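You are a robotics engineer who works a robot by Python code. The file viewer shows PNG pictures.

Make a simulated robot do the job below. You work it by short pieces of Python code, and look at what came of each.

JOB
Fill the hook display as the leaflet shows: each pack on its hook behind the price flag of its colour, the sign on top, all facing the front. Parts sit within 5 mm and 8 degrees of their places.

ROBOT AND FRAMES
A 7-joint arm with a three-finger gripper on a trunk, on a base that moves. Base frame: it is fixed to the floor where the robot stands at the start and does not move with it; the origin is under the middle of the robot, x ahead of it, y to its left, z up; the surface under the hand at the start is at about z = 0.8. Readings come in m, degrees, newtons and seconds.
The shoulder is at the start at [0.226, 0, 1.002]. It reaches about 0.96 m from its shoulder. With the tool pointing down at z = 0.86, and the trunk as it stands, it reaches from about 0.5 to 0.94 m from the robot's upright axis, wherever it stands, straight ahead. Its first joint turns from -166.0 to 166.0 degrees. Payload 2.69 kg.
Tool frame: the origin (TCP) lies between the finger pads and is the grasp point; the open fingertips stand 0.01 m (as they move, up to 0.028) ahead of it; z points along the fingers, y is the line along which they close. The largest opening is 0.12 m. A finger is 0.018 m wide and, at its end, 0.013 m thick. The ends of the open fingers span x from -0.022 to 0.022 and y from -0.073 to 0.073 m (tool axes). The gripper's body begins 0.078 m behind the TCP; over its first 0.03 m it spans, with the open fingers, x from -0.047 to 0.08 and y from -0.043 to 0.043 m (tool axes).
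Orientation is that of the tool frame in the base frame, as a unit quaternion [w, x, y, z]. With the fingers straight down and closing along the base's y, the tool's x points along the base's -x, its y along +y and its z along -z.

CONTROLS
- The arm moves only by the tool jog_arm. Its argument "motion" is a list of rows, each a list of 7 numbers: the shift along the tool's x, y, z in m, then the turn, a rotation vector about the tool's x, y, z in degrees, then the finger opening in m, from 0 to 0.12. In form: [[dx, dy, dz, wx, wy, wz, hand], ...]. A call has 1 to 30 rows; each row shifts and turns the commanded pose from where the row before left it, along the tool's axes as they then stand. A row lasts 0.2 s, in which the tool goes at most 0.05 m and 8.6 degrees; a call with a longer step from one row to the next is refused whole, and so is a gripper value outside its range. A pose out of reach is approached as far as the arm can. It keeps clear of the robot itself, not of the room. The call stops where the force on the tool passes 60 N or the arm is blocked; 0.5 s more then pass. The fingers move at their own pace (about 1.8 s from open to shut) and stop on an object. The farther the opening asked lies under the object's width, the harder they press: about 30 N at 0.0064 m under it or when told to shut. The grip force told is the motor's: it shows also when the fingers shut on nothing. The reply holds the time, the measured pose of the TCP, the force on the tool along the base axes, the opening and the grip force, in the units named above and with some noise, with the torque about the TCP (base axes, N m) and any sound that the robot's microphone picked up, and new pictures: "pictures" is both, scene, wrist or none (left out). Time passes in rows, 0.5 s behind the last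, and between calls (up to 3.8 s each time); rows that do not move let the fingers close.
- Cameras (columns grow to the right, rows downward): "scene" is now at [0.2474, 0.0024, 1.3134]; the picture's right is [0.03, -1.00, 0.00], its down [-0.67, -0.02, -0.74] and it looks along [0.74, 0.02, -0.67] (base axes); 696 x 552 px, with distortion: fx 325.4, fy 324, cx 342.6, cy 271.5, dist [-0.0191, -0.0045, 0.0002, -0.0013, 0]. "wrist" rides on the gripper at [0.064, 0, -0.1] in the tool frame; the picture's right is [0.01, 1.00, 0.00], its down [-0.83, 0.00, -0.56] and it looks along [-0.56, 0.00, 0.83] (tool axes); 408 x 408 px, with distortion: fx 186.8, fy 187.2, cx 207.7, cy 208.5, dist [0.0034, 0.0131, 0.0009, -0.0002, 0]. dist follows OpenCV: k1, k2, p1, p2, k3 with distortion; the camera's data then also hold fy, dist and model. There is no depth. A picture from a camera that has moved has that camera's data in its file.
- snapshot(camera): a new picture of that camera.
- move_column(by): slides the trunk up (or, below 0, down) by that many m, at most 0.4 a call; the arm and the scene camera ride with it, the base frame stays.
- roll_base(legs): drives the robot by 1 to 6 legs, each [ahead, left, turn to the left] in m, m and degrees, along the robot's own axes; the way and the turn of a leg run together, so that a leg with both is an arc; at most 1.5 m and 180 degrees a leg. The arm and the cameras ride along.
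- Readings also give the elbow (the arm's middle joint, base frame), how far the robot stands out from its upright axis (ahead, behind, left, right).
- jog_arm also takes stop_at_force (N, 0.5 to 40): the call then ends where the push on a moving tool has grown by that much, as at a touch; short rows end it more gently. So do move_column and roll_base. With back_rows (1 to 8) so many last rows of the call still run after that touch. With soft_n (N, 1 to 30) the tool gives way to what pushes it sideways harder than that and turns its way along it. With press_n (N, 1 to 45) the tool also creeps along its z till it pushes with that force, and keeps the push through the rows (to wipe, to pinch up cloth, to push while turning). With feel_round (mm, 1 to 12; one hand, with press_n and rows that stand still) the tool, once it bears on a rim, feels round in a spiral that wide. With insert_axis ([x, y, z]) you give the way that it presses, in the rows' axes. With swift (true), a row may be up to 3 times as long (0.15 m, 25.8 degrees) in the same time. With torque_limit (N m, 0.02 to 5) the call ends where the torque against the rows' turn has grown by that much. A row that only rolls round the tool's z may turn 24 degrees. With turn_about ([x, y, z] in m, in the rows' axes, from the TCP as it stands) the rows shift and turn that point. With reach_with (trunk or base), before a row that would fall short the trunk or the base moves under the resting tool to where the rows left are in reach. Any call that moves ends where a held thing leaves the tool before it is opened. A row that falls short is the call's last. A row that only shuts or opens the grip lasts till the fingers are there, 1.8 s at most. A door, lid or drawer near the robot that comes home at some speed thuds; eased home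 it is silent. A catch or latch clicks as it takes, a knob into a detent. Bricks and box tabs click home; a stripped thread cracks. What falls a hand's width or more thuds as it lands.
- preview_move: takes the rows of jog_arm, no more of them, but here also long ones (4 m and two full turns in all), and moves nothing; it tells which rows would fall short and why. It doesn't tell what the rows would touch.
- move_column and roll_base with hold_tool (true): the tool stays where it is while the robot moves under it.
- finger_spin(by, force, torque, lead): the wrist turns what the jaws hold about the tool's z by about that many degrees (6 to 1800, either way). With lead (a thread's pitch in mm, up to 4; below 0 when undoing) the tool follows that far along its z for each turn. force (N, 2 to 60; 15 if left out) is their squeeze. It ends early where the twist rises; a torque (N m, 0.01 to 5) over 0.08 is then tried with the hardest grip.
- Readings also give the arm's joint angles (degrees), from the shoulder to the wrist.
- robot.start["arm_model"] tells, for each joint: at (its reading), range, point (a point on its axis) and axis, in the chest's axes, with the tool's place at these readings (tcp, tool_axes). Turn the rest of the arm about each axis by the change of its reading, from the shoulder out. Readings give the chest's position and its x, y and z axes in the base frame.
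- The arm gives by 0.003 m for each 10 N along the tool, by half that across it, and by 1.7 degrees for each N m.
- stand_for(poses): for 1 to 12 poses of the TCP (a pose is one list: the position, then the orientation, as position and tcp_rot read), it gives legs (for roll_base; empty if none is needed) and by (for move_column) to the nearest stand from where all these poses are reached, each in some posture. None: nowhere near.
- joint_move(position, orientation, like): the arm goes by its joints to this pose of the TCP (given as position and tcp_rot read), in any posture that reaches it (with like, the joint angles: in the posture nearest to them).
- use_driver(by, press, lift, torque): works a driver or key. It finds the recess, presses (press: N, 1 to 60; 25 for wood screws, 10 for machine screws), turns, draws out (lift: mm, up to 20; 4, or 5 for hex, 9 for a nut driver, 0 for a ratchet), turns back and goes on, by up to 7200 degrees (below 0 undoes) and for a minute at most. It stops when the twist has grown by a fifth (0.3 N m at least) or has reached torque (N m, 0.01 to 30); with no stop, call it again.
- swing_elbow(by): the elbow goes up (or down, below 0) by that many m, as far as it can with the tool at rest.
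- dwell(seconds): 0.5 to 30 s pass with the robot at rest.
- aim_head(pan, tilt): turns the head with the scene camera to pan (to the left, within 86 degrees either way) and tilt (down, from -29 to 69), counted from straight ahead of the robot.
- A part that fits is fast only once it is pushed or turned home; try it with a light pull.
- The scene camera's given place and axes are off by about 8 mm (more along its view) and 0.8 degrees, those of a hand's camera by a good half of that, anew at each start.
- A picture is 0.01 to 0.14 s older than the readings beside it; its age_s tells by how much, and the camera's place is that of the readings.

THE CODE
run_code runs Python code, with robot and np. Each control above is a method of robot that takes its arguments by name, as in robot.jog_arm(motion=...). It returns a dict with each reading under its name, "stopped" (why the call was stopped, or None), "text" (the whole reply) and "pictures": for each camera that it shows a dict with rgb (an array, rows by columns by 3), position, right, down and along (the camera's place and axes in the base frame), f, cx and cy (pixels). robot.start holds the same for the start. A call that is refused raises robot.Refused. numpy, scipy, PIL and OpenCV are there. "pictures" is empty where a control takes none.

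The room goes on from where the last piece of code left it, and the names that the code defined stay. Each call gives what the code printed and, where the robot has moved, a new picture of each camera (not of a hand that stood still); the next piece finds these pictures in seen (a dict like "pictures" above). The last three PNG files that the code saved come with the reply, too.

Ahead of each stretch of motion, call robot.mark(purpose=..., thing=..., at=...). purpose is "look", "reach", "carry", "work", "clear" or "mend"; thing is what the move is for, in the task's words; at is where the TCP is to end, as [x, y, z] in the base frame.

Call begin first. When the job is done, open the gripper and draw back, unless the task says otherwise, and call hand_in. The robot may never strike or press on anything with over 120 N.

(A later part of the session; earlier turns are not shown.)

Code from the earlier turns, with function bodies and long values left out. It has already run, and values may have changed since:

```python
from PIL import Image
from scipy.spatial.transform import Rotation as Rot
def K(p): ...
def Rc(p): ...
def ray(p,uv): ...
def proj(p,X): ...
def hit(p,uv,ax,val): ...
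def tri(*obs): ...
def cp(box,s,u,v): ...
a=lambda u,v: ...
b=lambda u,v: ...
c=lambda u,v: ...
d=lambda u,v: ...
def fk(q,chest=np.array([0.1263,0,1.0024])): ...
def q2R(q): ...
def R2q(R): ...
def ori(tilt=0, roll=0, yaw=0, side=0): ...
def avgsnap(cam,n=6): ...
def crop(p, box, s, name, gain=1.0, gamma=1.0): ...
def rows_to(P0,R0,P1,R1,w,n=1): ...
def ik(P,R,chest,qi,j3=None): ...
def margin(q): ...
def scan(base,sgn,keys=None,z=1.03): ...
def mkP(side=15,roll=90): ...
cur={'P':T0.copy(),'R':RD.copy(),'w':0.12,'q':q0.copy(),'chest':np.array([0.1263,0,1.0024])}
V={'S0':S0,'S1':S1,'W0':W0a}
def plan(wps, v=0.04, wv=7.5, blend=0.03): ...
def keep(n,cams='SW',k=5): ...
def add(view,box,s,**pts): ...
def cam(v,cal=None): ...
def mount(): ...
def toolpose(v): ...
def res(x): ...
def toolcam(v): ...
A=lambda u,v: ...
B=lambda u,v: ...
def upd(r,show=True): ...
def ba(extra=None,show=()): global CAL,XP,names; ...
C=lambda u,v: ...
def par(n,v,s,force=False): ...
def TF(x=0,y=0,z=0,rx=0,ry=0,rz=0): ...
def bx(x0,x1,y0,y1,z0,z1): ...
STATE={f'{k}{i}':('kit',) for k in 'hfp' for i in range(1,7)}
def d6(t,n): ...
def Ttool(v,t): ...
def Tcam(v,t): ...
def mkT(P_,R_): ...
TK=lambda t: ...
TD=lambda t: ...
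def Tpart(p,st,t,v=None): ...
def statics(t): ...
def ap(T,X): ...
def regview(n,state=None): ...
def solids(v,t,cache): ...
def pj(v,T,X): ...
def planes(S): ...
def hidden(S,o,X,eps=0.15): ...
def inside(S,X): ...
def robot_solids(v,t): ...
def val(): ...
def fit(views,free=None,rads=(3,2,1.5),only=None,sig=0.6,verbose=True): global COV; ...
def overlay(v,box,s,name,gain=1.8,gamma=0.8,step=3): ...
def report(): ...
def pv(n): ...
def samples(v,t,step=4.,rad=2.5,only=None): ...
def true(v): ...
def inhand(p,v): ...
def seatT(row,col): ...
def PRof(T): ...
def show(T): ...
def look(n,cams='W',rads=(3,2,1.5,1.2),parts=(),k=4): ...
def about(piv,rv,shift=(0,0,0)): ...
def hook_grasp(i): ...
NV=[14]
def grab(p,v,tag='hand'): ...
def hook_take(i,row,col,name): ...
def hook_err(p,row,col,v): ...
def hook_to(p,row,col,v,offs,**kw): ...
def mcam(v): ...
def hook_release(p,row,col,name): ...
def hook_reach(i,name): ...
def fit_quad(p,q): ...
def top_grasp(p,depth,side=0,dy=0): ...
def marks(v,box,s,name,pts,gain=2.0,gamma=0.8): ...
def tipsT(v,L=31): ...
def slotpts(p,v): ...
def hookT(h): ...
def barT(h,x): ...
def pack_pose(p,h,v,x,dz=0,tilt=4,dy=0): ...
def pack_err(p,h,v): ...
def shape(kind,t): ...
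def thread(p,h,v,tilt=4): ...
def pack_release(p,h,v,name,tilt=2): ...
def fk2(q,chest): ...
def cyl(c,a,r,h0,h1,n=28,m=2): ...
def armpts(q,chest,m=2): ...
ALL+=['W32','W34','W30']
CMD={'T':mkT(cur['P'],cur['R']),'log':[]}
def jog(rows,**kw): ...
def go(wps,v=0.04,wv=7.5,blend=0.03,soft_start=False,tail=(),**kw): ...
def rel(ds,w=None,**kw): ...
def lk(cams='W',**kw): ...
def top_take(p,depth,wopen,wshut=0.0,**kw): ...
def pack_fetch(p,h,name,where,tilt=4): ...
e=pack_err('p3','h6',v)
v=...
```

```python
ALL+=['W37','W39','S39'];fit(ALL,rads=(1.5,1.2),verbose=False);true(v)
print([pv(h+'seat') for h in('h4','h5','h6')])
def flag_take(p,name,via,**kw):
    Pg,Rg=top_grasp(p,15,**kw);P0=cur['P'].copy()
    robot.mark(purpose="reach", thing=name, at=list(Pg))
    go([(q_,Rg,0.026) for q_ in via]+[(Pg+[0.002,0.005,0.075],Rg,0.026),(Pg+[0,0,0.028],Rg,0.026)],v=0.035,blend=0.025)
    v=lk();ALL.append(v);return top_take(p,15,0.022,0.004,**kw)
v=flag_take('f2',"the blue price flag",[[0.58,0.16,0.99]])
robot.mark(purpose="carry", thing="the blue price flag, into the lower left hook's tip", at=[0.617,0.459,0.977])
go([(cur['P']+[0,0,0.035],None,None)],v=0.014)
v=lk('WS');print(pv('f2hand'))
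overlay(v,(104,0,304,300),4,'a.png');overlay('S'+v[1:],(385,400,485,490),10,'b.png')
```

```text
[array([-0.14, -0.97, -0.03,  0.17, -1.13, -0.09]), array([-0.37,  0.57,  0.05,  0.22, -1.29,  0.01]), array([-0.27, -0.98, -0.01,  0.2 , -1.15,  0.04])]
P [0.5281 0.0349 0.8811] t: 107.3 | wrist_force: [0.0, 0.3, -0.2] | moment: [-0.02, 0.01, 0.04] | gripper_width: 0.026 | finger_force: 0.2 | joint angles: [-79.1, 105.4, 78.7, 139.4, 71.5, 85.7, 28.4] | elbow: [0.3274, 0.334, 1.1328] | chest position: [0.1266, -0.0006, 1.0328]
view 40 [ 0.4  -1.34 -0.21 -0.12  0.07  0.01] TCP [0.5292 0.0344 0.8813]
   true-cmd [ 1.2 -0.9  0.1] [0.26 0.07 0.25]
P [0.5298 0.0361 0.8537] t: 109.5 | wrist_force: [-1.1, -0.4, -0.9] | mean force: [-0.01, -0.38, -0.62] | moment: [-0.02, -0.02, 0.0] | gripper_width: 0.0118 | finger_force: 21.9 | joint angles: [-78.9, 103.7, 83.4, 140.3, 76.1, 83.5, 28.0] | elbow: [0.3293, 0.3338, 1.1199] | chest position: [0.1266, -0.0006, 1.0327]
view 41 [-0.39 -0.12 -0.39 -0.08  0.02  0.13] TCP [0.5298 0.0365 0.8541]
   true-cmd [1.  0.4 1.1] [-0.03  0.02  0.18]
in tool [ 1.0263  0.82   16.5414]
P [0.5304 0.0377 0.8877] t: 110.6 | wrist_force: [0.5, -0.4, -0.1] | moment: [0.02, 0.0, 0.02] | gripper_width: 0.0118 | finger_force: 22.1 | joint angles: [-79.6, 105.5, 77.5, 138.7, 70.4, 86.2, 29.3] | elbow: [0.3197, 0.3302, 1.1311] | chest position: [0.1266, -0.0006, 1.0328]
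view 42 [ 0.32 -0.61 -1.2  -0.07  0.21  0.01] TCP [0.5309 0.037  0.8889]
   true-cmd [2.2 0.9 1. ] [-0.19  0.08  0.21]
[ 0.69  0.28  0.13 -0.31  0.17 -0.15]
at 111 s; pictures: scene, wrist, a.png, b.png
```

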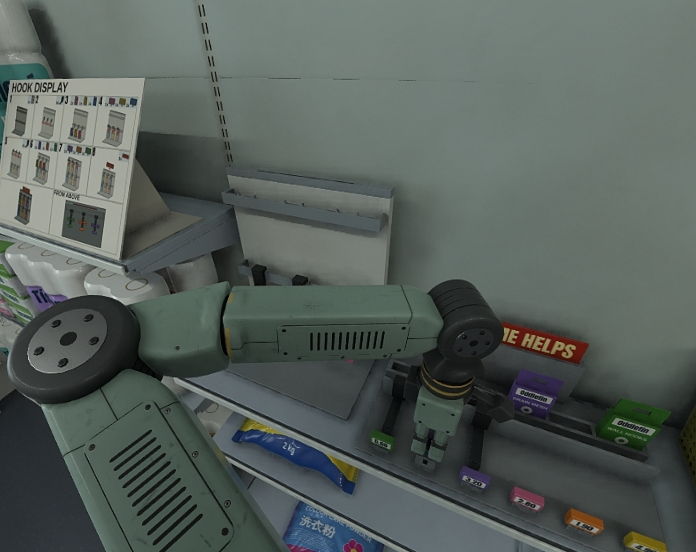

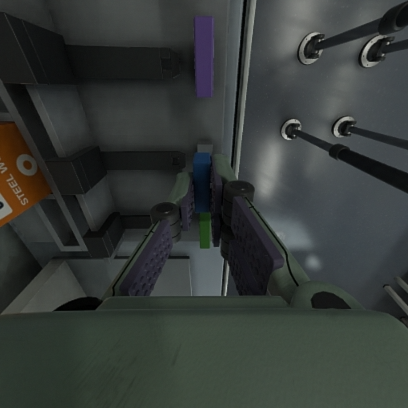

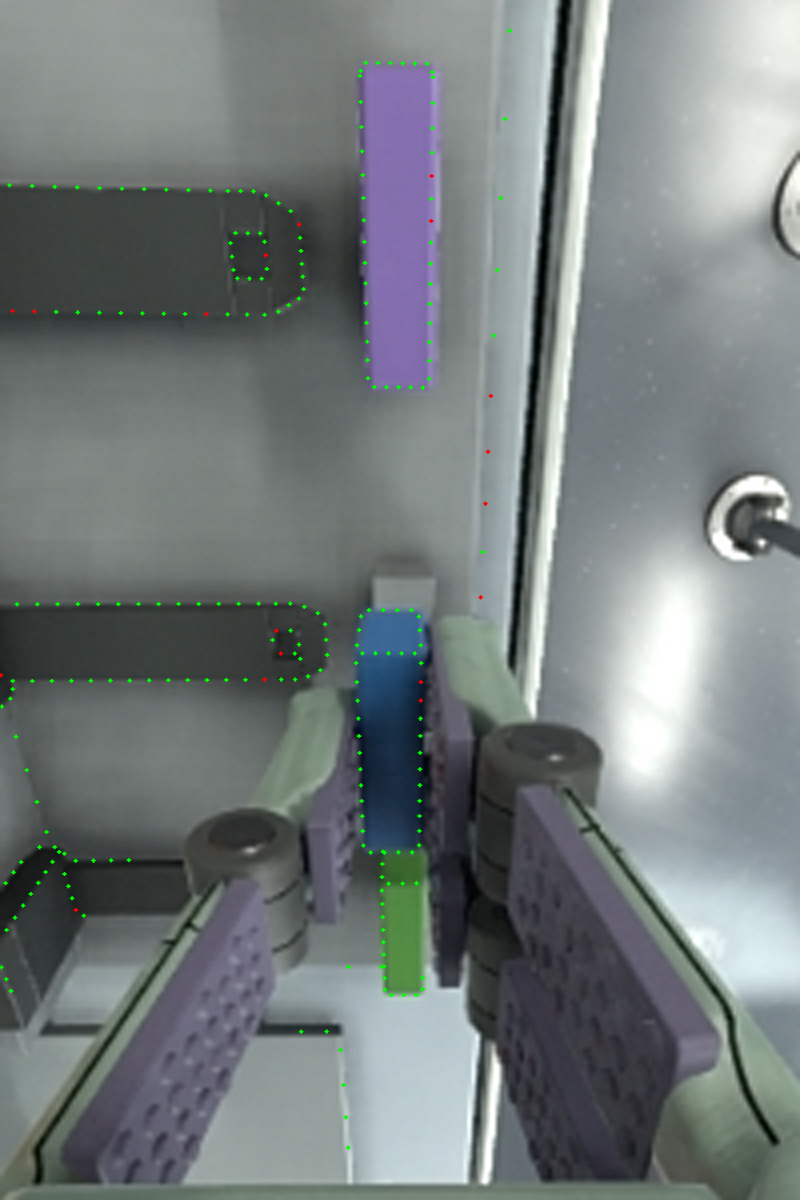

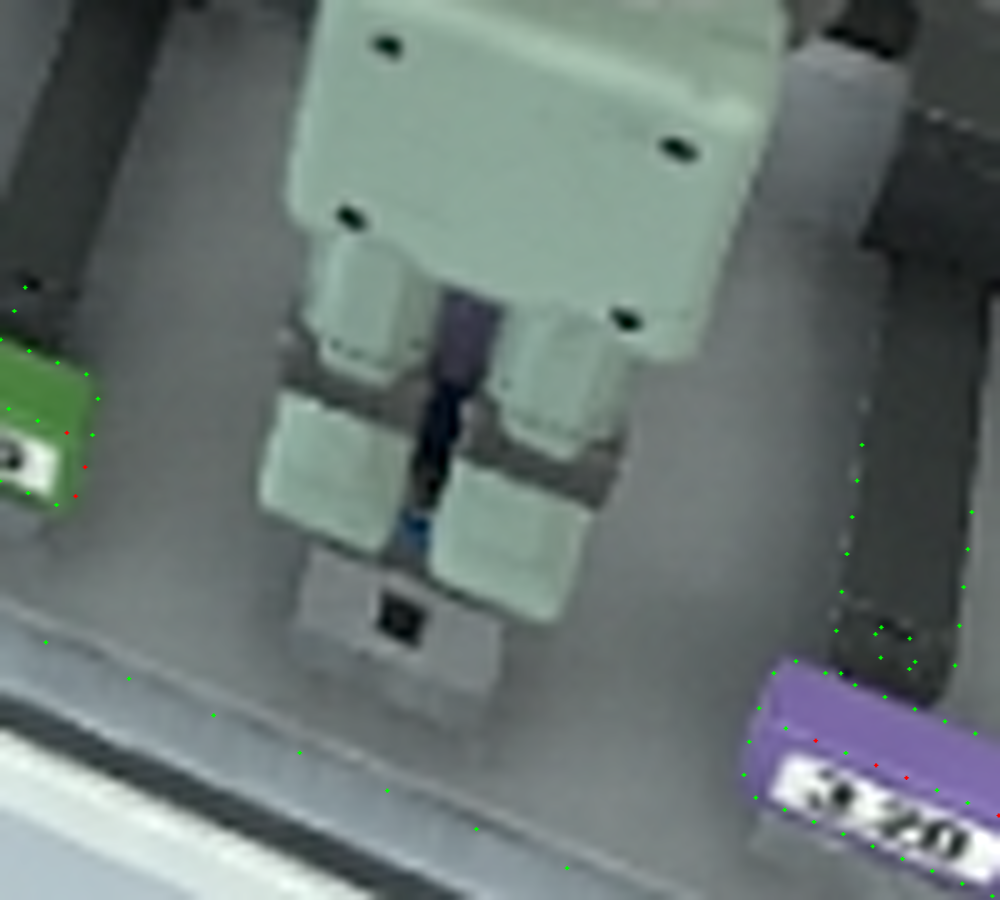

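```python
par('ft',11.6,.05,True)
def holeT(h):
    t=val();return hookT(h)@TF(-t['hox'],0,-t['hbz'])
def flag_pose(p,h,v,dz,dx=0,dy=0,tilt=0): return PRof(holeT(h)@TF(dx,dy,dz,ry=-tilt)@TF(z=val()['fh'])@np.linalg.inv(inhand(p,v)))
def flag_err(p,h,v):
    t=val();return show(np.linalg.inv(holeT(h))@Tpart(p,STATE[p],t,v)@TF(z=-t['fh']))
Pt,Rt=flag_pose('f2','h4',v,19)
go([([0.535,0.08,0.97],None,None),([0.565,0.2,1.005],Rt,None),([0.59,Pt[1]-0.01,1.008],Rt,None),(Pt,Rt,None)],v=0.035,blend=0.025)
v=lk('WS');ALL+=['W42',v];fit(ALL,rads=(1.5,1.2),verbose=False);true(v);print(flag_err('f2','h4',v),pv('f2hand'),inhand('f2',v)[:3,3])
overlay(v,(0,0,408,300),3,'a.png');overlay('S'+v[1:],(200,270,290,340),12,'b.png')
```

```text
P [0.6148 0.4575 1.0001] t: 114.3 | wrist_force: [0.7, -0.1, 0.0] | moment: [-0.02, 0.0, 0.05] | gripper_width: 0.0118 | finger_force: 21.4 | joint angles: [-86.3, 107.0, 81.2, 69.9, 77.1, 103.2, 103.2] | elbow: [0.2844, 0.3393, 1.1433] | chest position: [0.1266, -0.0007, 1.033]
view 43 [ 0.61 -0.66  0.41 -0.11 -0.   -0.01] TCP [0.6153 0.4569 0.9997]
   true-cmd [ 0.1 -1.2  2.2] [0.04 0.31 0.02]
[-1.25 -2.56 21.72 -0.09  0.42  0.03] [ 0.39  0.49  0.1  -0.64  0.29  0.05] [ 0.5357  0.4331 16.4373]
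at 114 s; pictures: scene, wrist, a.png, b.png
```

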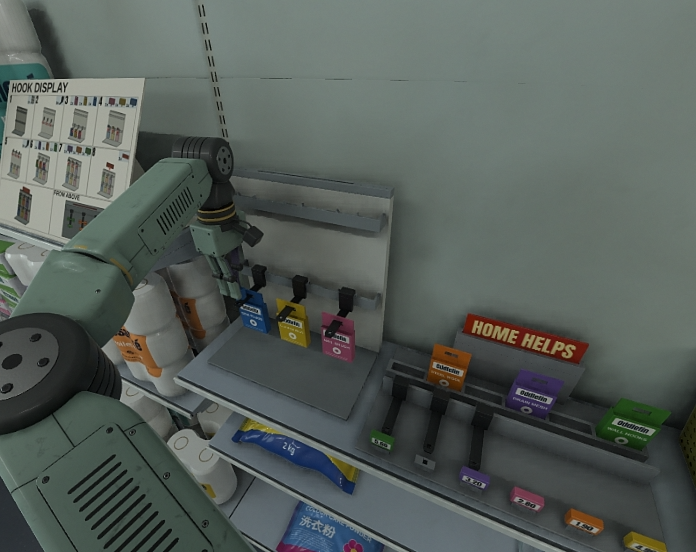

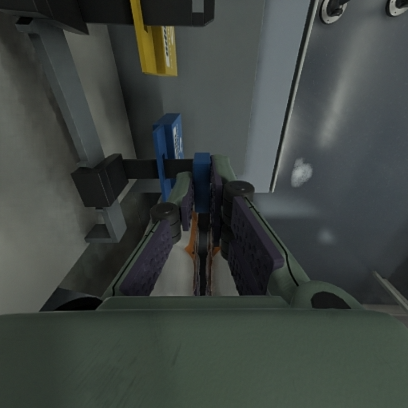

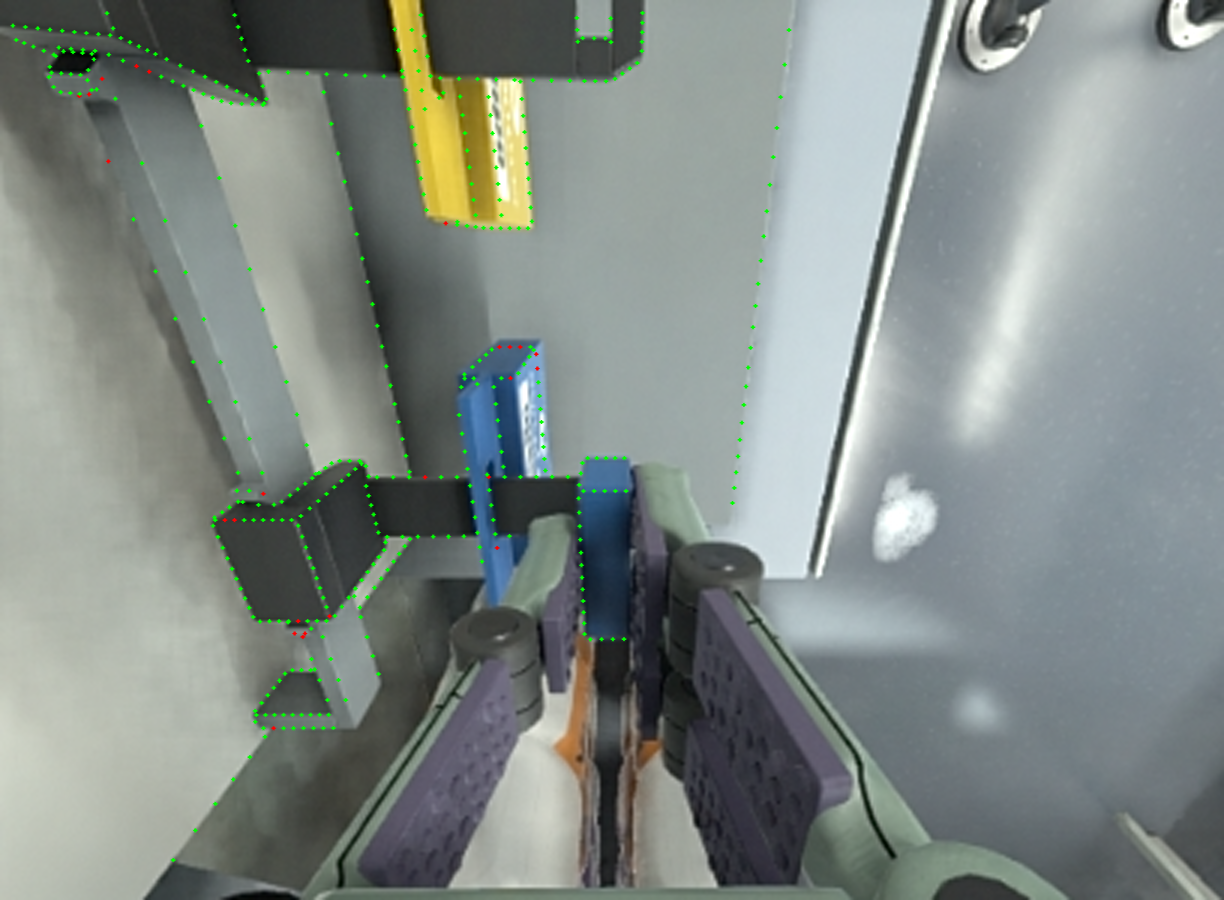

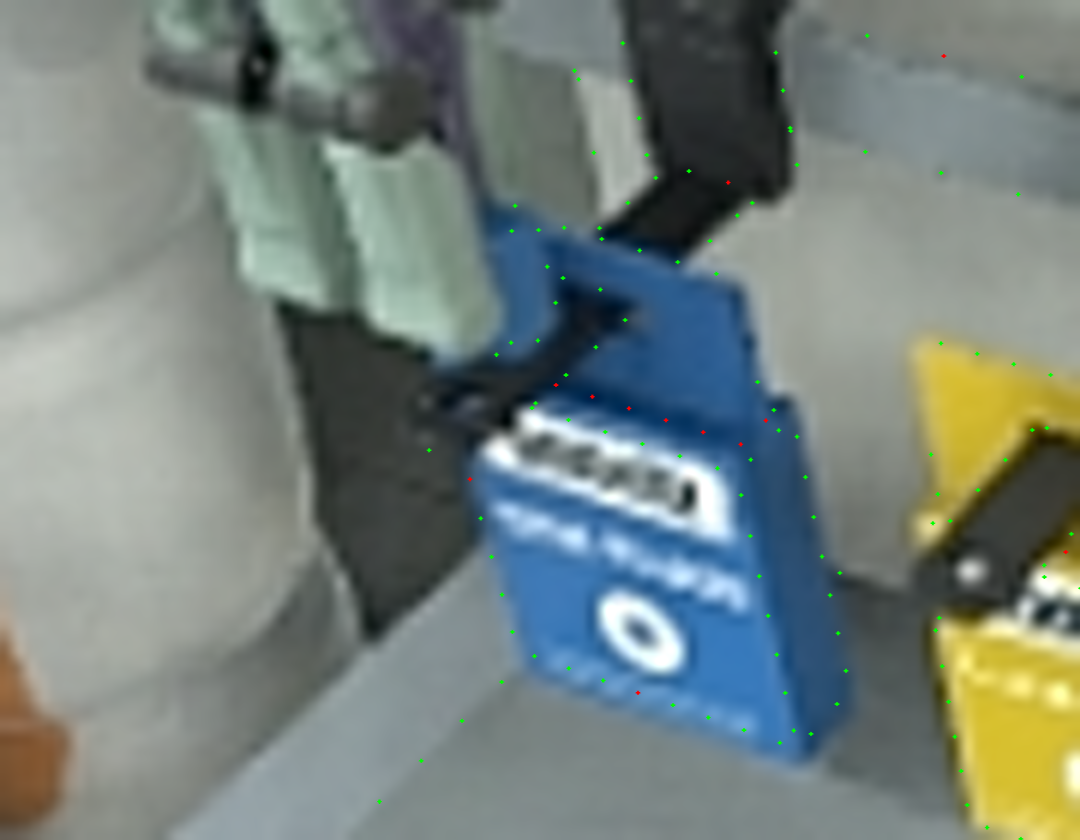

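```python
go([flag_pose('f2','h4',v,13.5,dx=-0.4,dy=-0.3)+(None,)],v=0.004,stop_at_force=3)
v=lk();print(flag_err('f2','h4',v))
```

```text
P [0.6149 0.4605 0.9913] t: 115.4 | wrist_force: [-0.5, -0.3, -1.0] | moment: [0.03, -0.01, 0.0] | gripper_width: 0.0118 | finger_force: 22.0 | joint angles: [-86.7, 106.2, 81.5, 70.4, 77.7, 102.0, 103.3] | elbow: [0.2803, 0.3434, 1.1372] | chest position: [0.1266, -0.0006, 1.033]
view 44 [-0.58 -1.01  0.53 -0.04  0.03 -0.02] TCP [0.6158 0.461  0.9908]
   true-cmd [-0.2  0.7  1.5] [0.18 0.17 0.06]
[-0.34  1.54 12.85  0.3  -0.25  0.11]
at 115 s; pictures: scene, wrist
```

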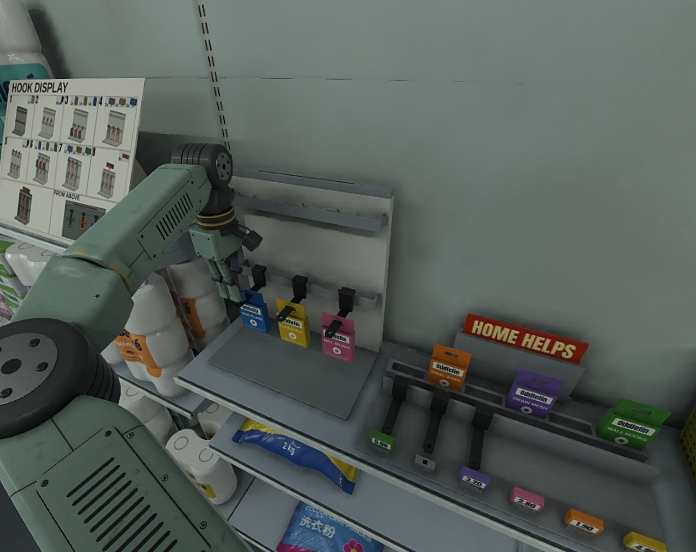

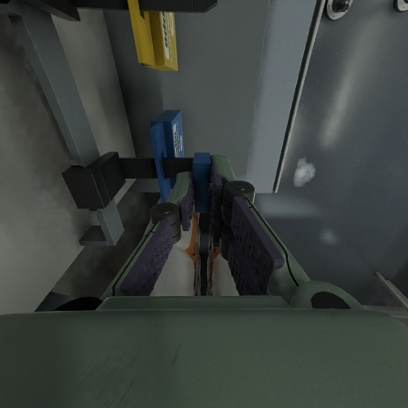

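```python
rel([[0.0001,-0.0008,-0.001]]+[[0,0,-0.002]]*6,stop_at_force=3)
v=lk();print(flag_err('f2','h4',v))
overlay(v,(0,0,408,300),3,'a.png')
```

```text
P [0.6168 0.46   0.9786] t: 117.2 | wrist_force: [0.7, -0.7, 1.5] | moment: [-0.02, -0.08, 0.01] | gripper_width: 0.0118 | finger_force: 21.8 | joint angles: [-87.2, 105.2, 82.0, 71.8, 78.2, 100.9, 102.6] | elbow: [0.2782, 0.3436, 1.1295] | chest position: [0.1265, -0.0007, 1.0331] | heard: snap
view 45 [ 0.06  0.24 -0.06 -0.06 -0.02  0.1 ] TCP [0.6165 0.46   0.9787]
   true-cmd [0.4 0.5 2.4] [ 0.12  0.07 -0.01]
[ 0.11  0.39  0.85  0.1  -0.3   0.03]
at 117 s; pictures: scene, wrist, a.png
```

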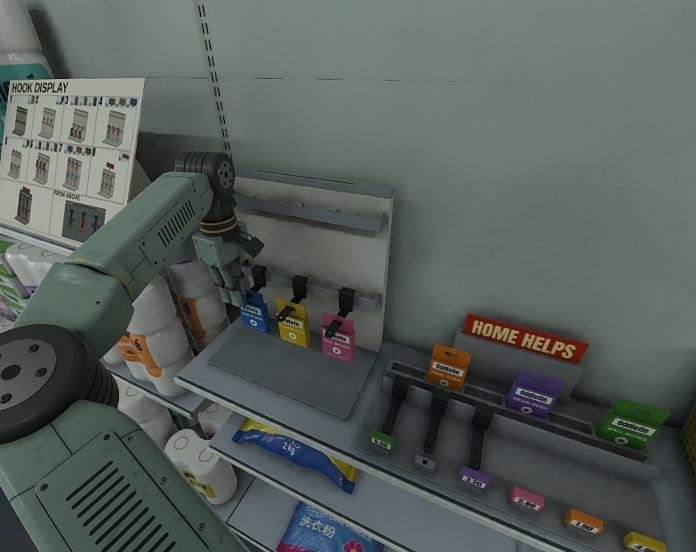

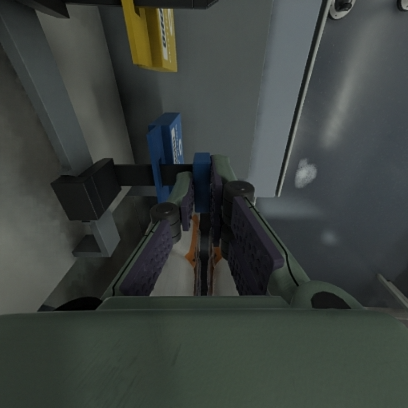

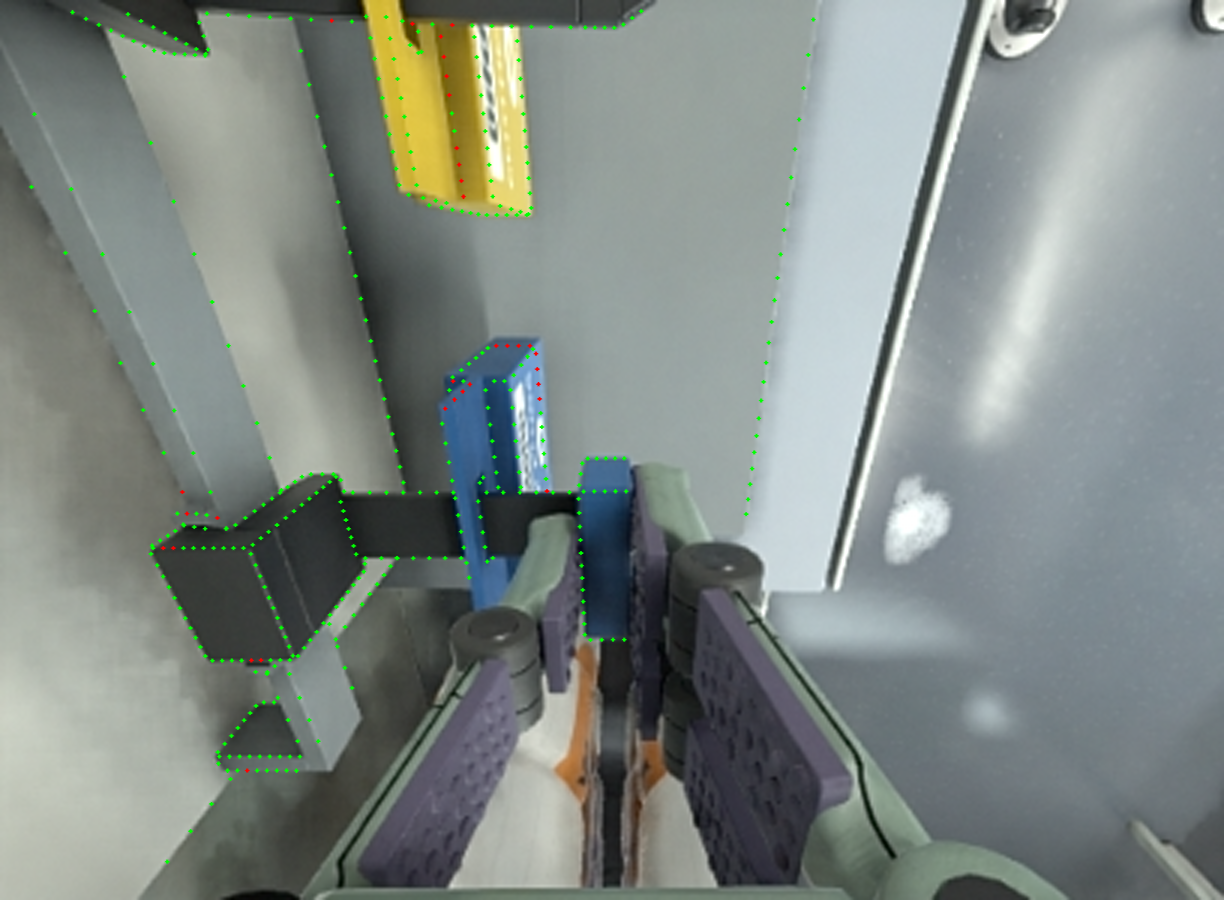

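```python
robot.mark(purpose="work", thing="the blue price flag, pressed home and tried", at=list(cur['P']))
rel([[0,0,-0.001]]*4+[[0,0,0]]*2,stop_at_force=7)
v=lk();print(flag_err('f2','h4',v))
```

```text
P [0.6159 0.4598 0.9766] t: 118.6 | wrist_force: [0.3, -0.6, 4.6] | mean force: [1.55, -0.02, 5.35] | moment: [-0.01, -0.15, -0.05] | gripper_width: 0.0118 | finger_force: 22.1 | joint angles: [-87.4, 104.9, 81.9, 72.1, 78.3, 100.4, 102.4] | elbow: [0.2769, 0.348, 1.131] | chest position: [0.1263, -0.0008, 1.0331]
view 46 [-0.01 -0.83  0.17 -0.09  0.05  0.02] TCP [0.6166 0.4597 0.9765]
   true-cmd [0.4 0.3 4.2] [ 0.   -0.42  0.1 ]
[ 0.43  0.12 -1.32  0.03 -0.94  0.26]
at 119 s; pictures: scene, wrist
```

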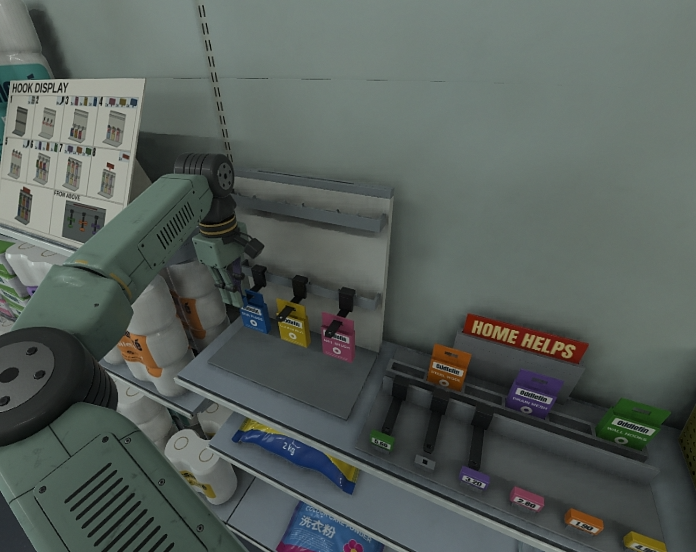

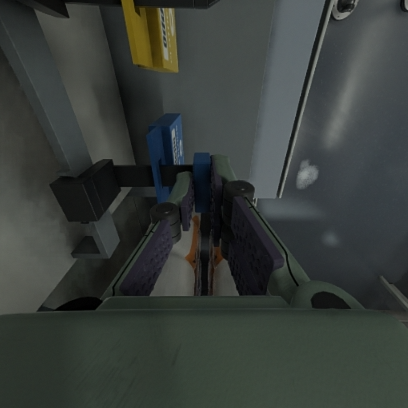

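```python
rel([[0,0,0.0018]]*4+[[0,0,0]]*3,stop_at_force=9)
v=lk();print(flag_err('f2','h4',v))
Image.fromarray(np.hstack([crop(V[k],(30,100,230,270),3,None,2,0.7) for k in ('W45','W47')])).save('b.png')
overlay(v,(30,100,230,270),6,'a.png',step=6)
```

```text
P [0.6158 0.4595 0.98  ] t: 120.2 | wrist_force: [0.2, -0.5, -1.1] | mean force: [0.3, 0.36, -1.13] | moment: [0.0, 0.08, -0.02] | gripper_width: 0.0118 | finger_force: 21.3 | joint angles: [-87.0, 105.4, 81.9, 71.4, 78.0, 101.2, 102.7] | elbow: [0.2775, 0.342, 1.1343] | chest position: [0.1267, -0.0006, 1.033]
view 47 [-0.16 -0.53 -0.03  0.03  0.06 -0.03] TCP [0.6164 0.4596 0.98  ]
   true-cmd [0.2 0.1 0.6] [-0.    0.15  0.16]
[-0.08  0.    1.96 -0.1  -0.3   0.29]
at 120 s; pictures: scene, wrist, b.png, a.png
```

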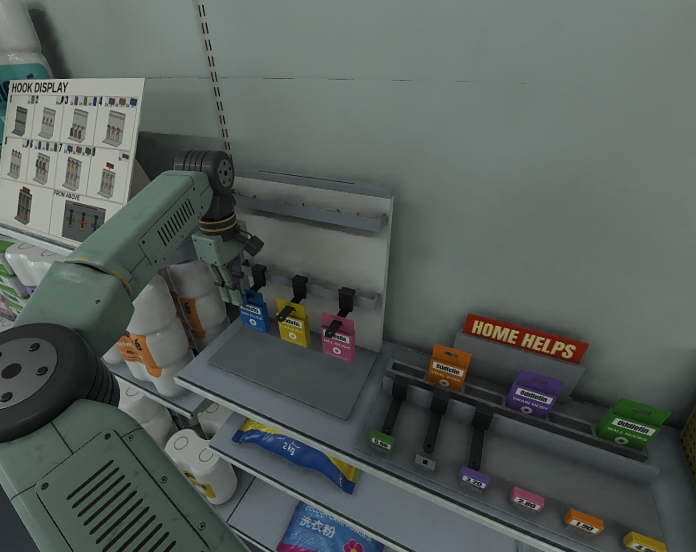

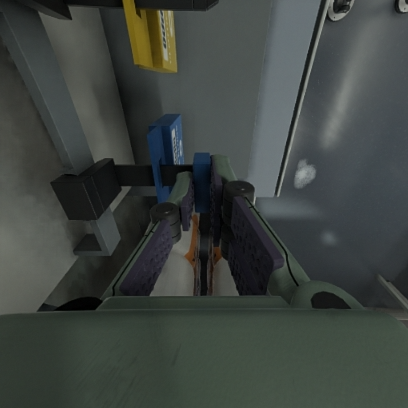

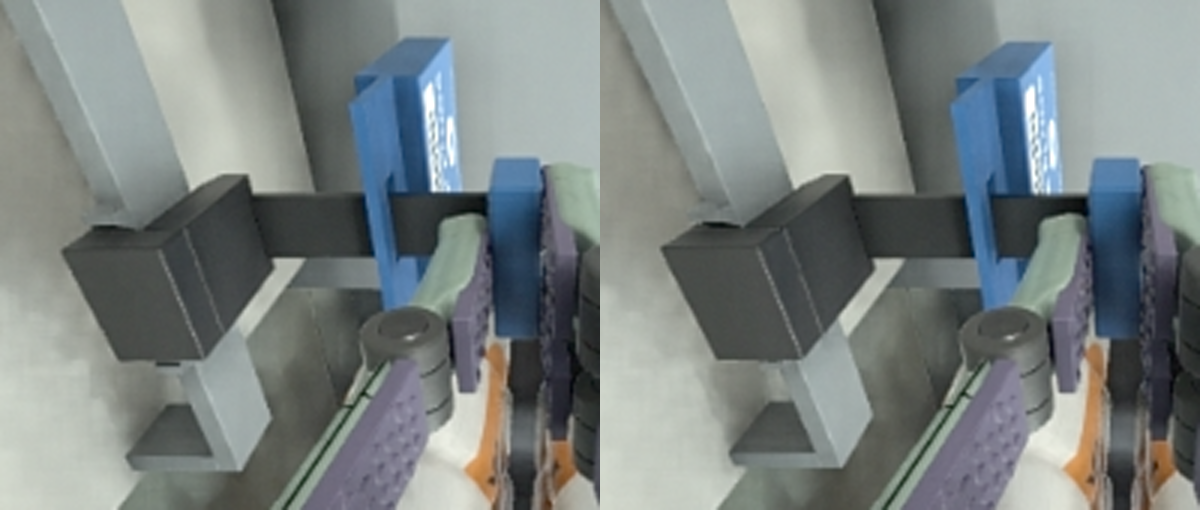

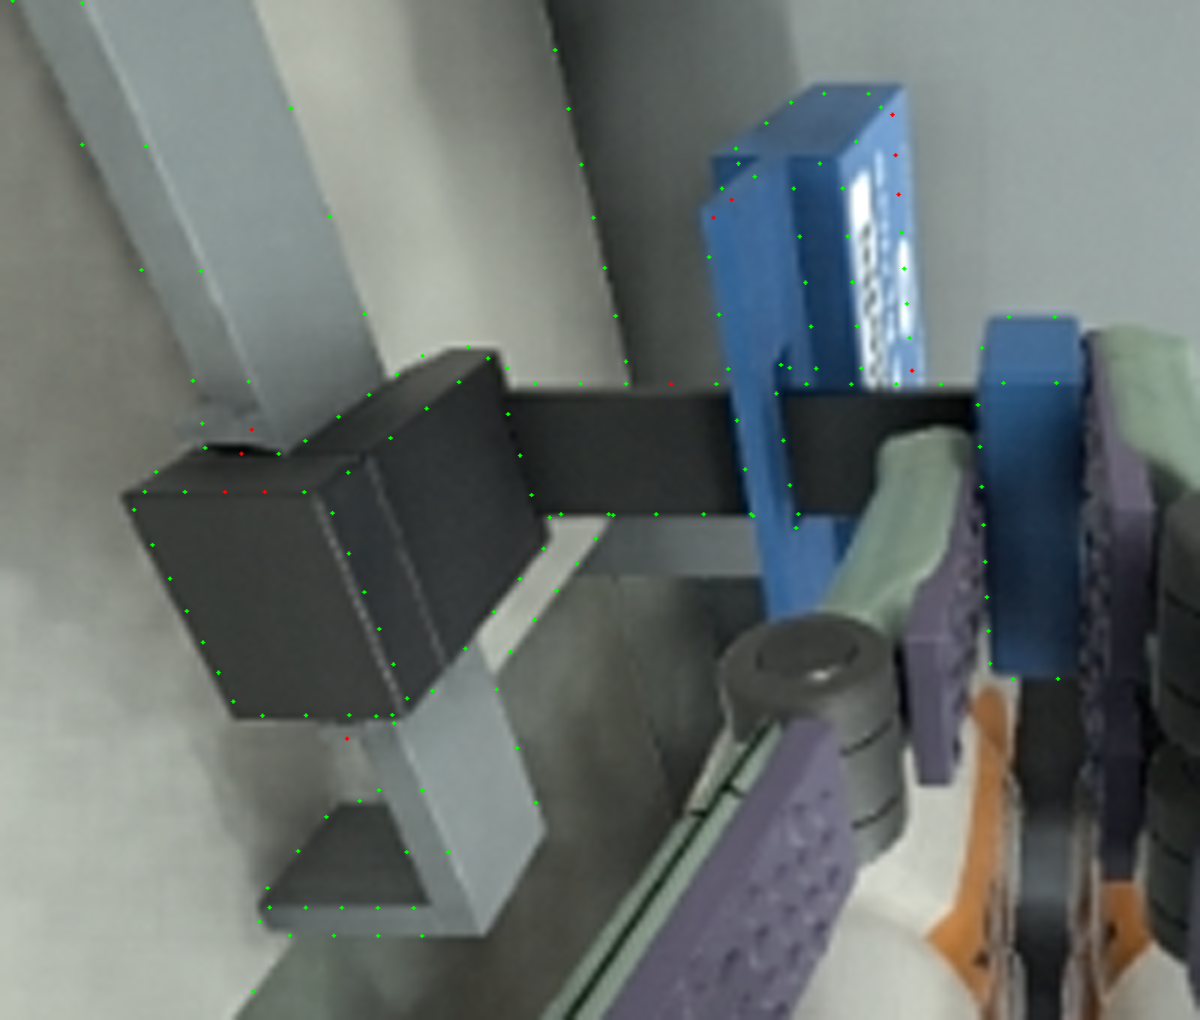

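```python
def flag_release(p,h,name,down=0.0022,pk=None):
    robot.mark(purpose="clear", thing=name, at=list(cur['P']+[-0.008,0,0.026]))
    rel([[0,0,-down],[0,0,0,0.021],[0,0,0.008],[0,0,0.012],[-0.008,0,0.008]])
    STATE[p]=('free',holeT(h)@TF(z=val()['fh']));v=lk('WS',parts=(p,h,pk));print(p,flag_err(p,h,v),h,pv(h+'seat'),pk,pack_err(pk,h,v));return v
v=flag_release('f2','h4',"the blue price flag",pk='p5')
overlay(v,(0,0,408,300),3,'a.png');crop(V['S'+v[1:]],(190,250,390,380),6,'b.png',1.8,.8)
def flag_carry(p,h,v,name):
    Pt,Rt=flag_pose(p,h,v,15);P0=cur['P'].copy()
    robot.mark(purpose="carry", thing=name, at=list(Pt-[0,0,0.015]))
    go([(P0+[0,0,0.05],None,None),([0.545,P0[1]+0.06,0.96],None,None),([0.565,0.18,1.003],Rt,None),([0.59,Pt[1]-0.01,1.008],Rt,None),(Pt,Rt,None)],v=0.035,blend=0.025,soft_start=True)
    v=lk();print(flag_err(p,h,v),inhand(p,v)[:3,3]);return v
v=flag_take('f6',"the yellow price flag",[[0.57,0.40,1.005],[0.55,0.1,0.98]])
v=flag_carry('f6','h5',v,"the yellow price flag, into the lower middle hook's tip")
overlay(v,(0,0,408,300),3,'c.png')
```

```text
P [0.6062 0.4592 1.0067] t: 121.8 | wrist_force: [-0.3, -0.5, 0.0] | moment: [0.01, 0.01, -0.01] | gripper_width: 0.0211 | finger_force: 0.1 | joint angles: [-87.8, 107.4, 80.3, 70.8, 76.7, 103.3, 103.3] | elbow: [0.2741, 0.3384, 1.1455] | chest position: [0.1265, -0.0007, 1.033]
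view 48 [ 0.15 -0.78 -0.55  0.04  0.04  0.05] TCP [0.607  0.459  1.0072]
   true-cmd [-1.1 -0.5  2. ] [0.07 0.05 0.14]
f2 [ 0.09 -0.45  1.32  1.   -1.21 -0.39] h4 [ 0.34 -0.69  0.18  0.19 -1.27 -0.16] p5 [-34.17  -0.21  -4.3    0.58  -1.06   0.  ]
P [ 0.5342 -0.262   0.8793] t: 127.1 | wrist_force: [0.4, 1.0, -1.1] | moment: [-0.05, -0.01, 0.02] | gripper_width: 0.0263 | finger_force: 0.0 | joint angles: [-22.0, 106.3, 85.4, 121.5, 73.8, 85.6, -10.0] | elbow: [0.5613, 0.0946, 1.1374] | chest position: [0.1257, 0.0002, 1.0311]
view 49 [ 0.43  0.47  0.07 -0.02  0.05  0.1 ] TCP [ 0.5337 -0.2625  0.8793]
   true-cmd [ 2.2 -1.9 -0.5] [ 0.13 -0.04  0.01]
P [ 0.5315 -0.2592  0.8532] t: 129.3 | wrist_force: [-0.2, 0.0, 0.5] | mean force: [0.01, -0.08, 0.36] | moment: [0.0, -0.01, 0.0] | gripper_width: 0.0116 | finger_force: 19.6 | joint angles: [-22.2, 104.6, 88.5, 123.0, 76.9, 83.5, -10.8] | elbow: [0.5628, 0.1, 1.1239] | chest position: [0.1257, 0.0002, 1.031]
view 50 [-0.41 -0.9   0.53  0.06 -0.01  0.11] TCP [ 0.5325 -0.2587  0.8527]
   true-cmd [ 2.6  0.5 -0.8] [ 0.15 -0.17 -0.1 ]
in tool [ 2.3815  1.3843 15.2334]
P [0.6158 0.3584 0.9917] t: 134.4 | wrist_force: [-0.5, 0.1, -0.2] | moment: [0.01, -0.05, -0.01] | gripper_width: 0.0116 | finger_force: 19.5 | joint angles: [-89.8, 107.0, 78.1, 89.2, 73.0, 101.3, 86.1] | elbow: [0.2636, 0.3451, 1.1398] | chest position: [0.1262, 0.0001, 1.0324]
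view 51 [-0.06 -0.17  0.46 -0.14  0.1  -0.  ] TCP [0.6157 0.3583 0.9913]
   true-cmd [0.9 0.3 0.5] [-0.12 -0.04  0.31]
[-1.59  0.91 14.61 -0.7   0.22  0.38] [ 1.4927  0.5642 15.1254]
at 134 s; pictures: scene, wrist, a.png, b.png, c.png
```

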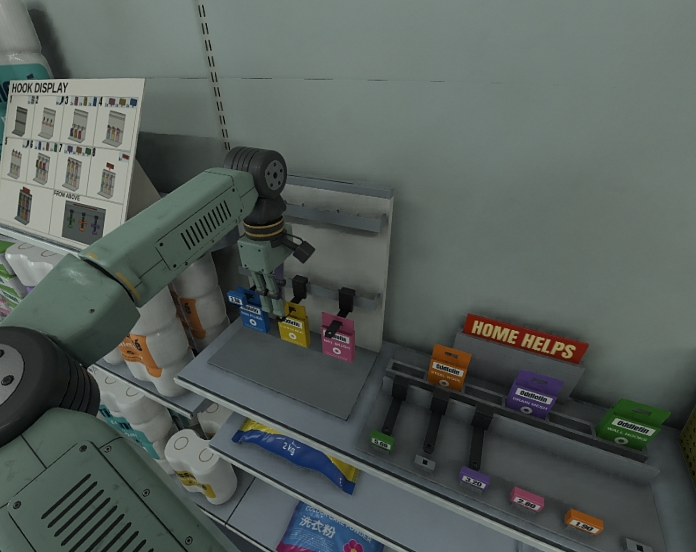

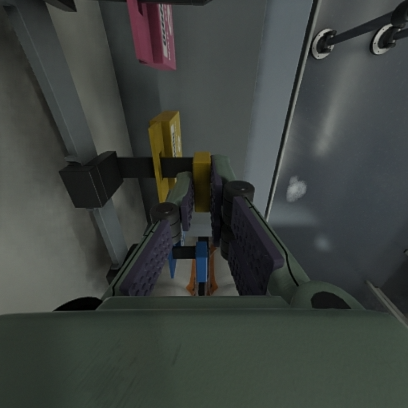

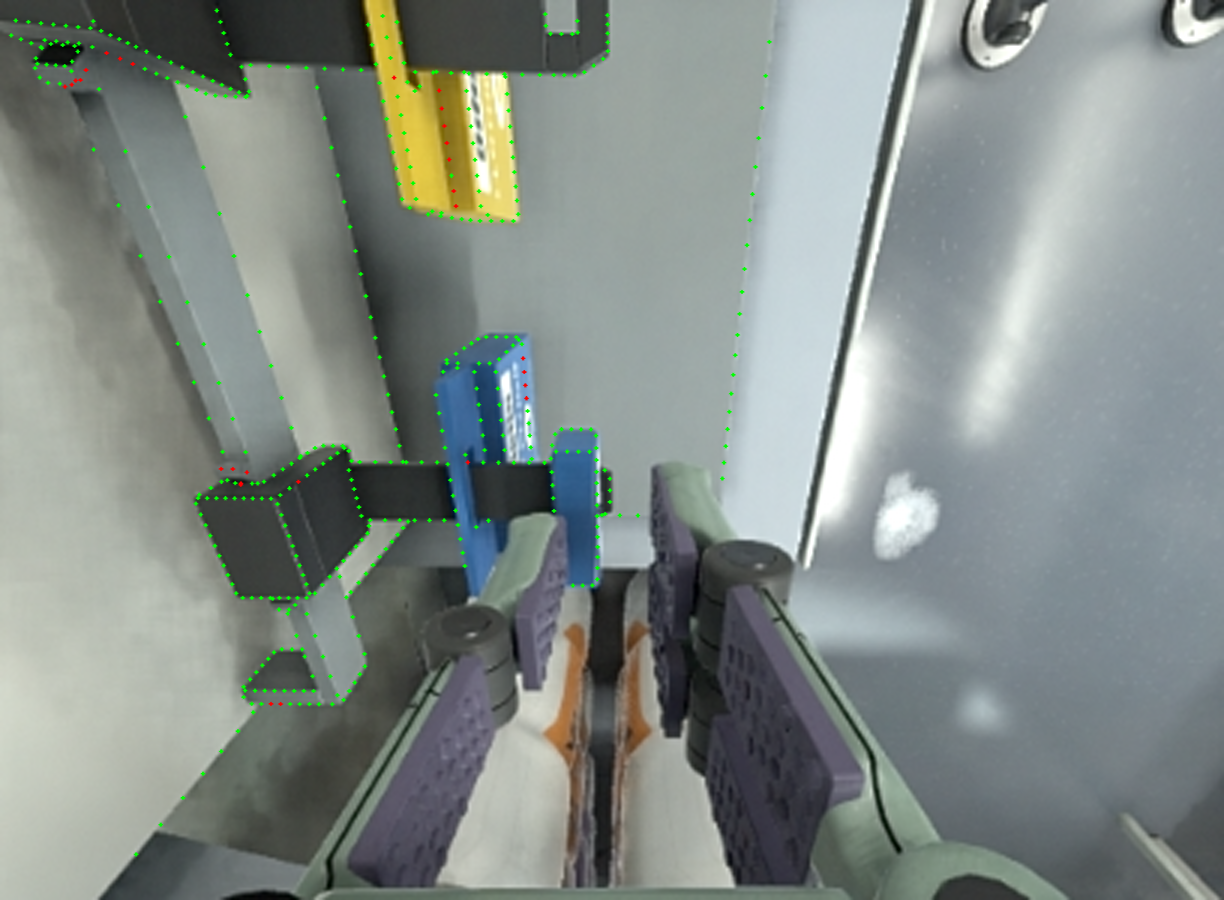

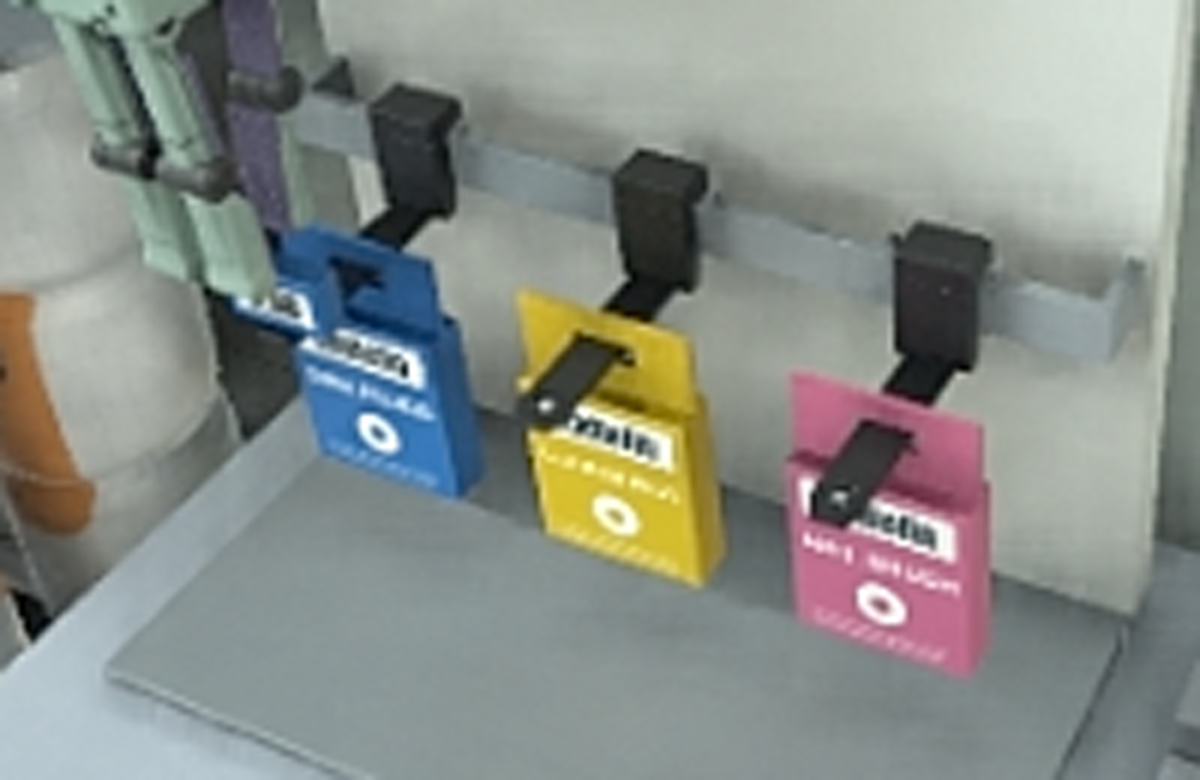

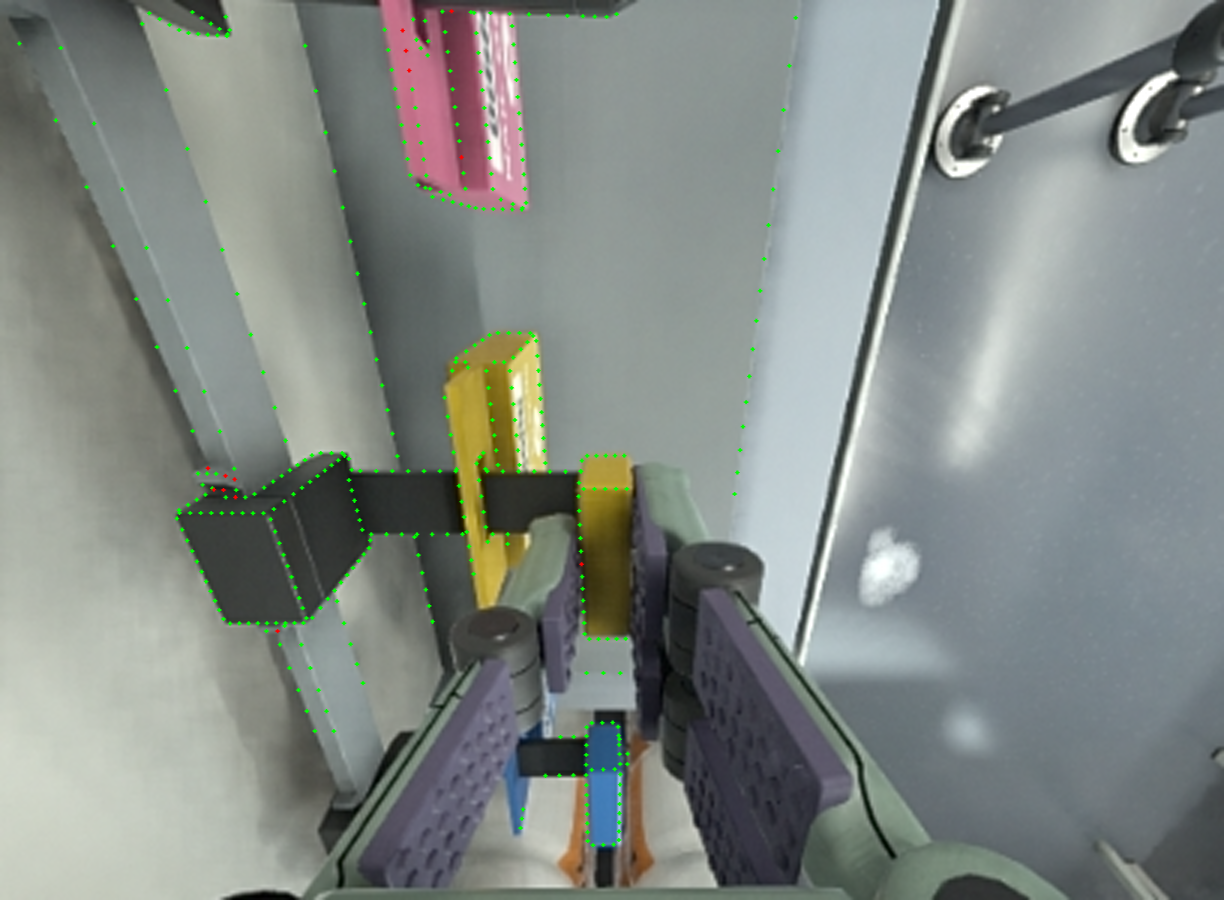

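```python
def flag_insert(p,h,v,mean=(0.3,0,1.2),g=0.6,tilt=0):
    true(v);off=mkT(cur['P'],cur['R'])[:3,3]-CMD['T'][:3,3];b=(off-np.array(mean))*g
    z0=flag_err(p,h,v)[2]
    go([flag_pose(p,h,v,min(z0-1,13.5),b[0],b[1],tilt)+(None,),flag_pose(p,h,v,-2.3+b[2],b[0],b[1],tilt)+(None,)],v=0.002,wv=1,blend=0.0005,stop_at_force=5)
    r=cur['r'];v=lk();print(flag_err(p,h,v));return v,'snap' in r['text']
v,ok=flag_insert('f6','h5',v)
overlay(v,(0,0,408,300),3,'c.png')
```

```text
P [0.6177 0.3574 0.9753] t: 136.8 | wrist_force: [1.2, -0.1, 4.3] | moment: [-0.04, -0.18, -0.02] | gripper_width: 0.0116 | finger_force: 19.2 | joint angles: [-90.2, 105.8, 78.9, 91.2, 74.5, 99.5, 85.7] | elbow: [0.2634, 0.3438, 1.1391] | chest position: [0.1261, 0.0, 1.0324] | heard: snap
view 52 [-0.04 -0.15 -0.78 -0.04  0.11 -0.01] TCP [0.6178 0.3572 0.9761]
   true-cmd [0.8 0.3 2.6] [-0.17 -0.52  0.13]
[ 0.55  0.19 -0.67 -0.14 -0.5  -0.13]
at 137 s; pictures: scene, wrist, c.png
```

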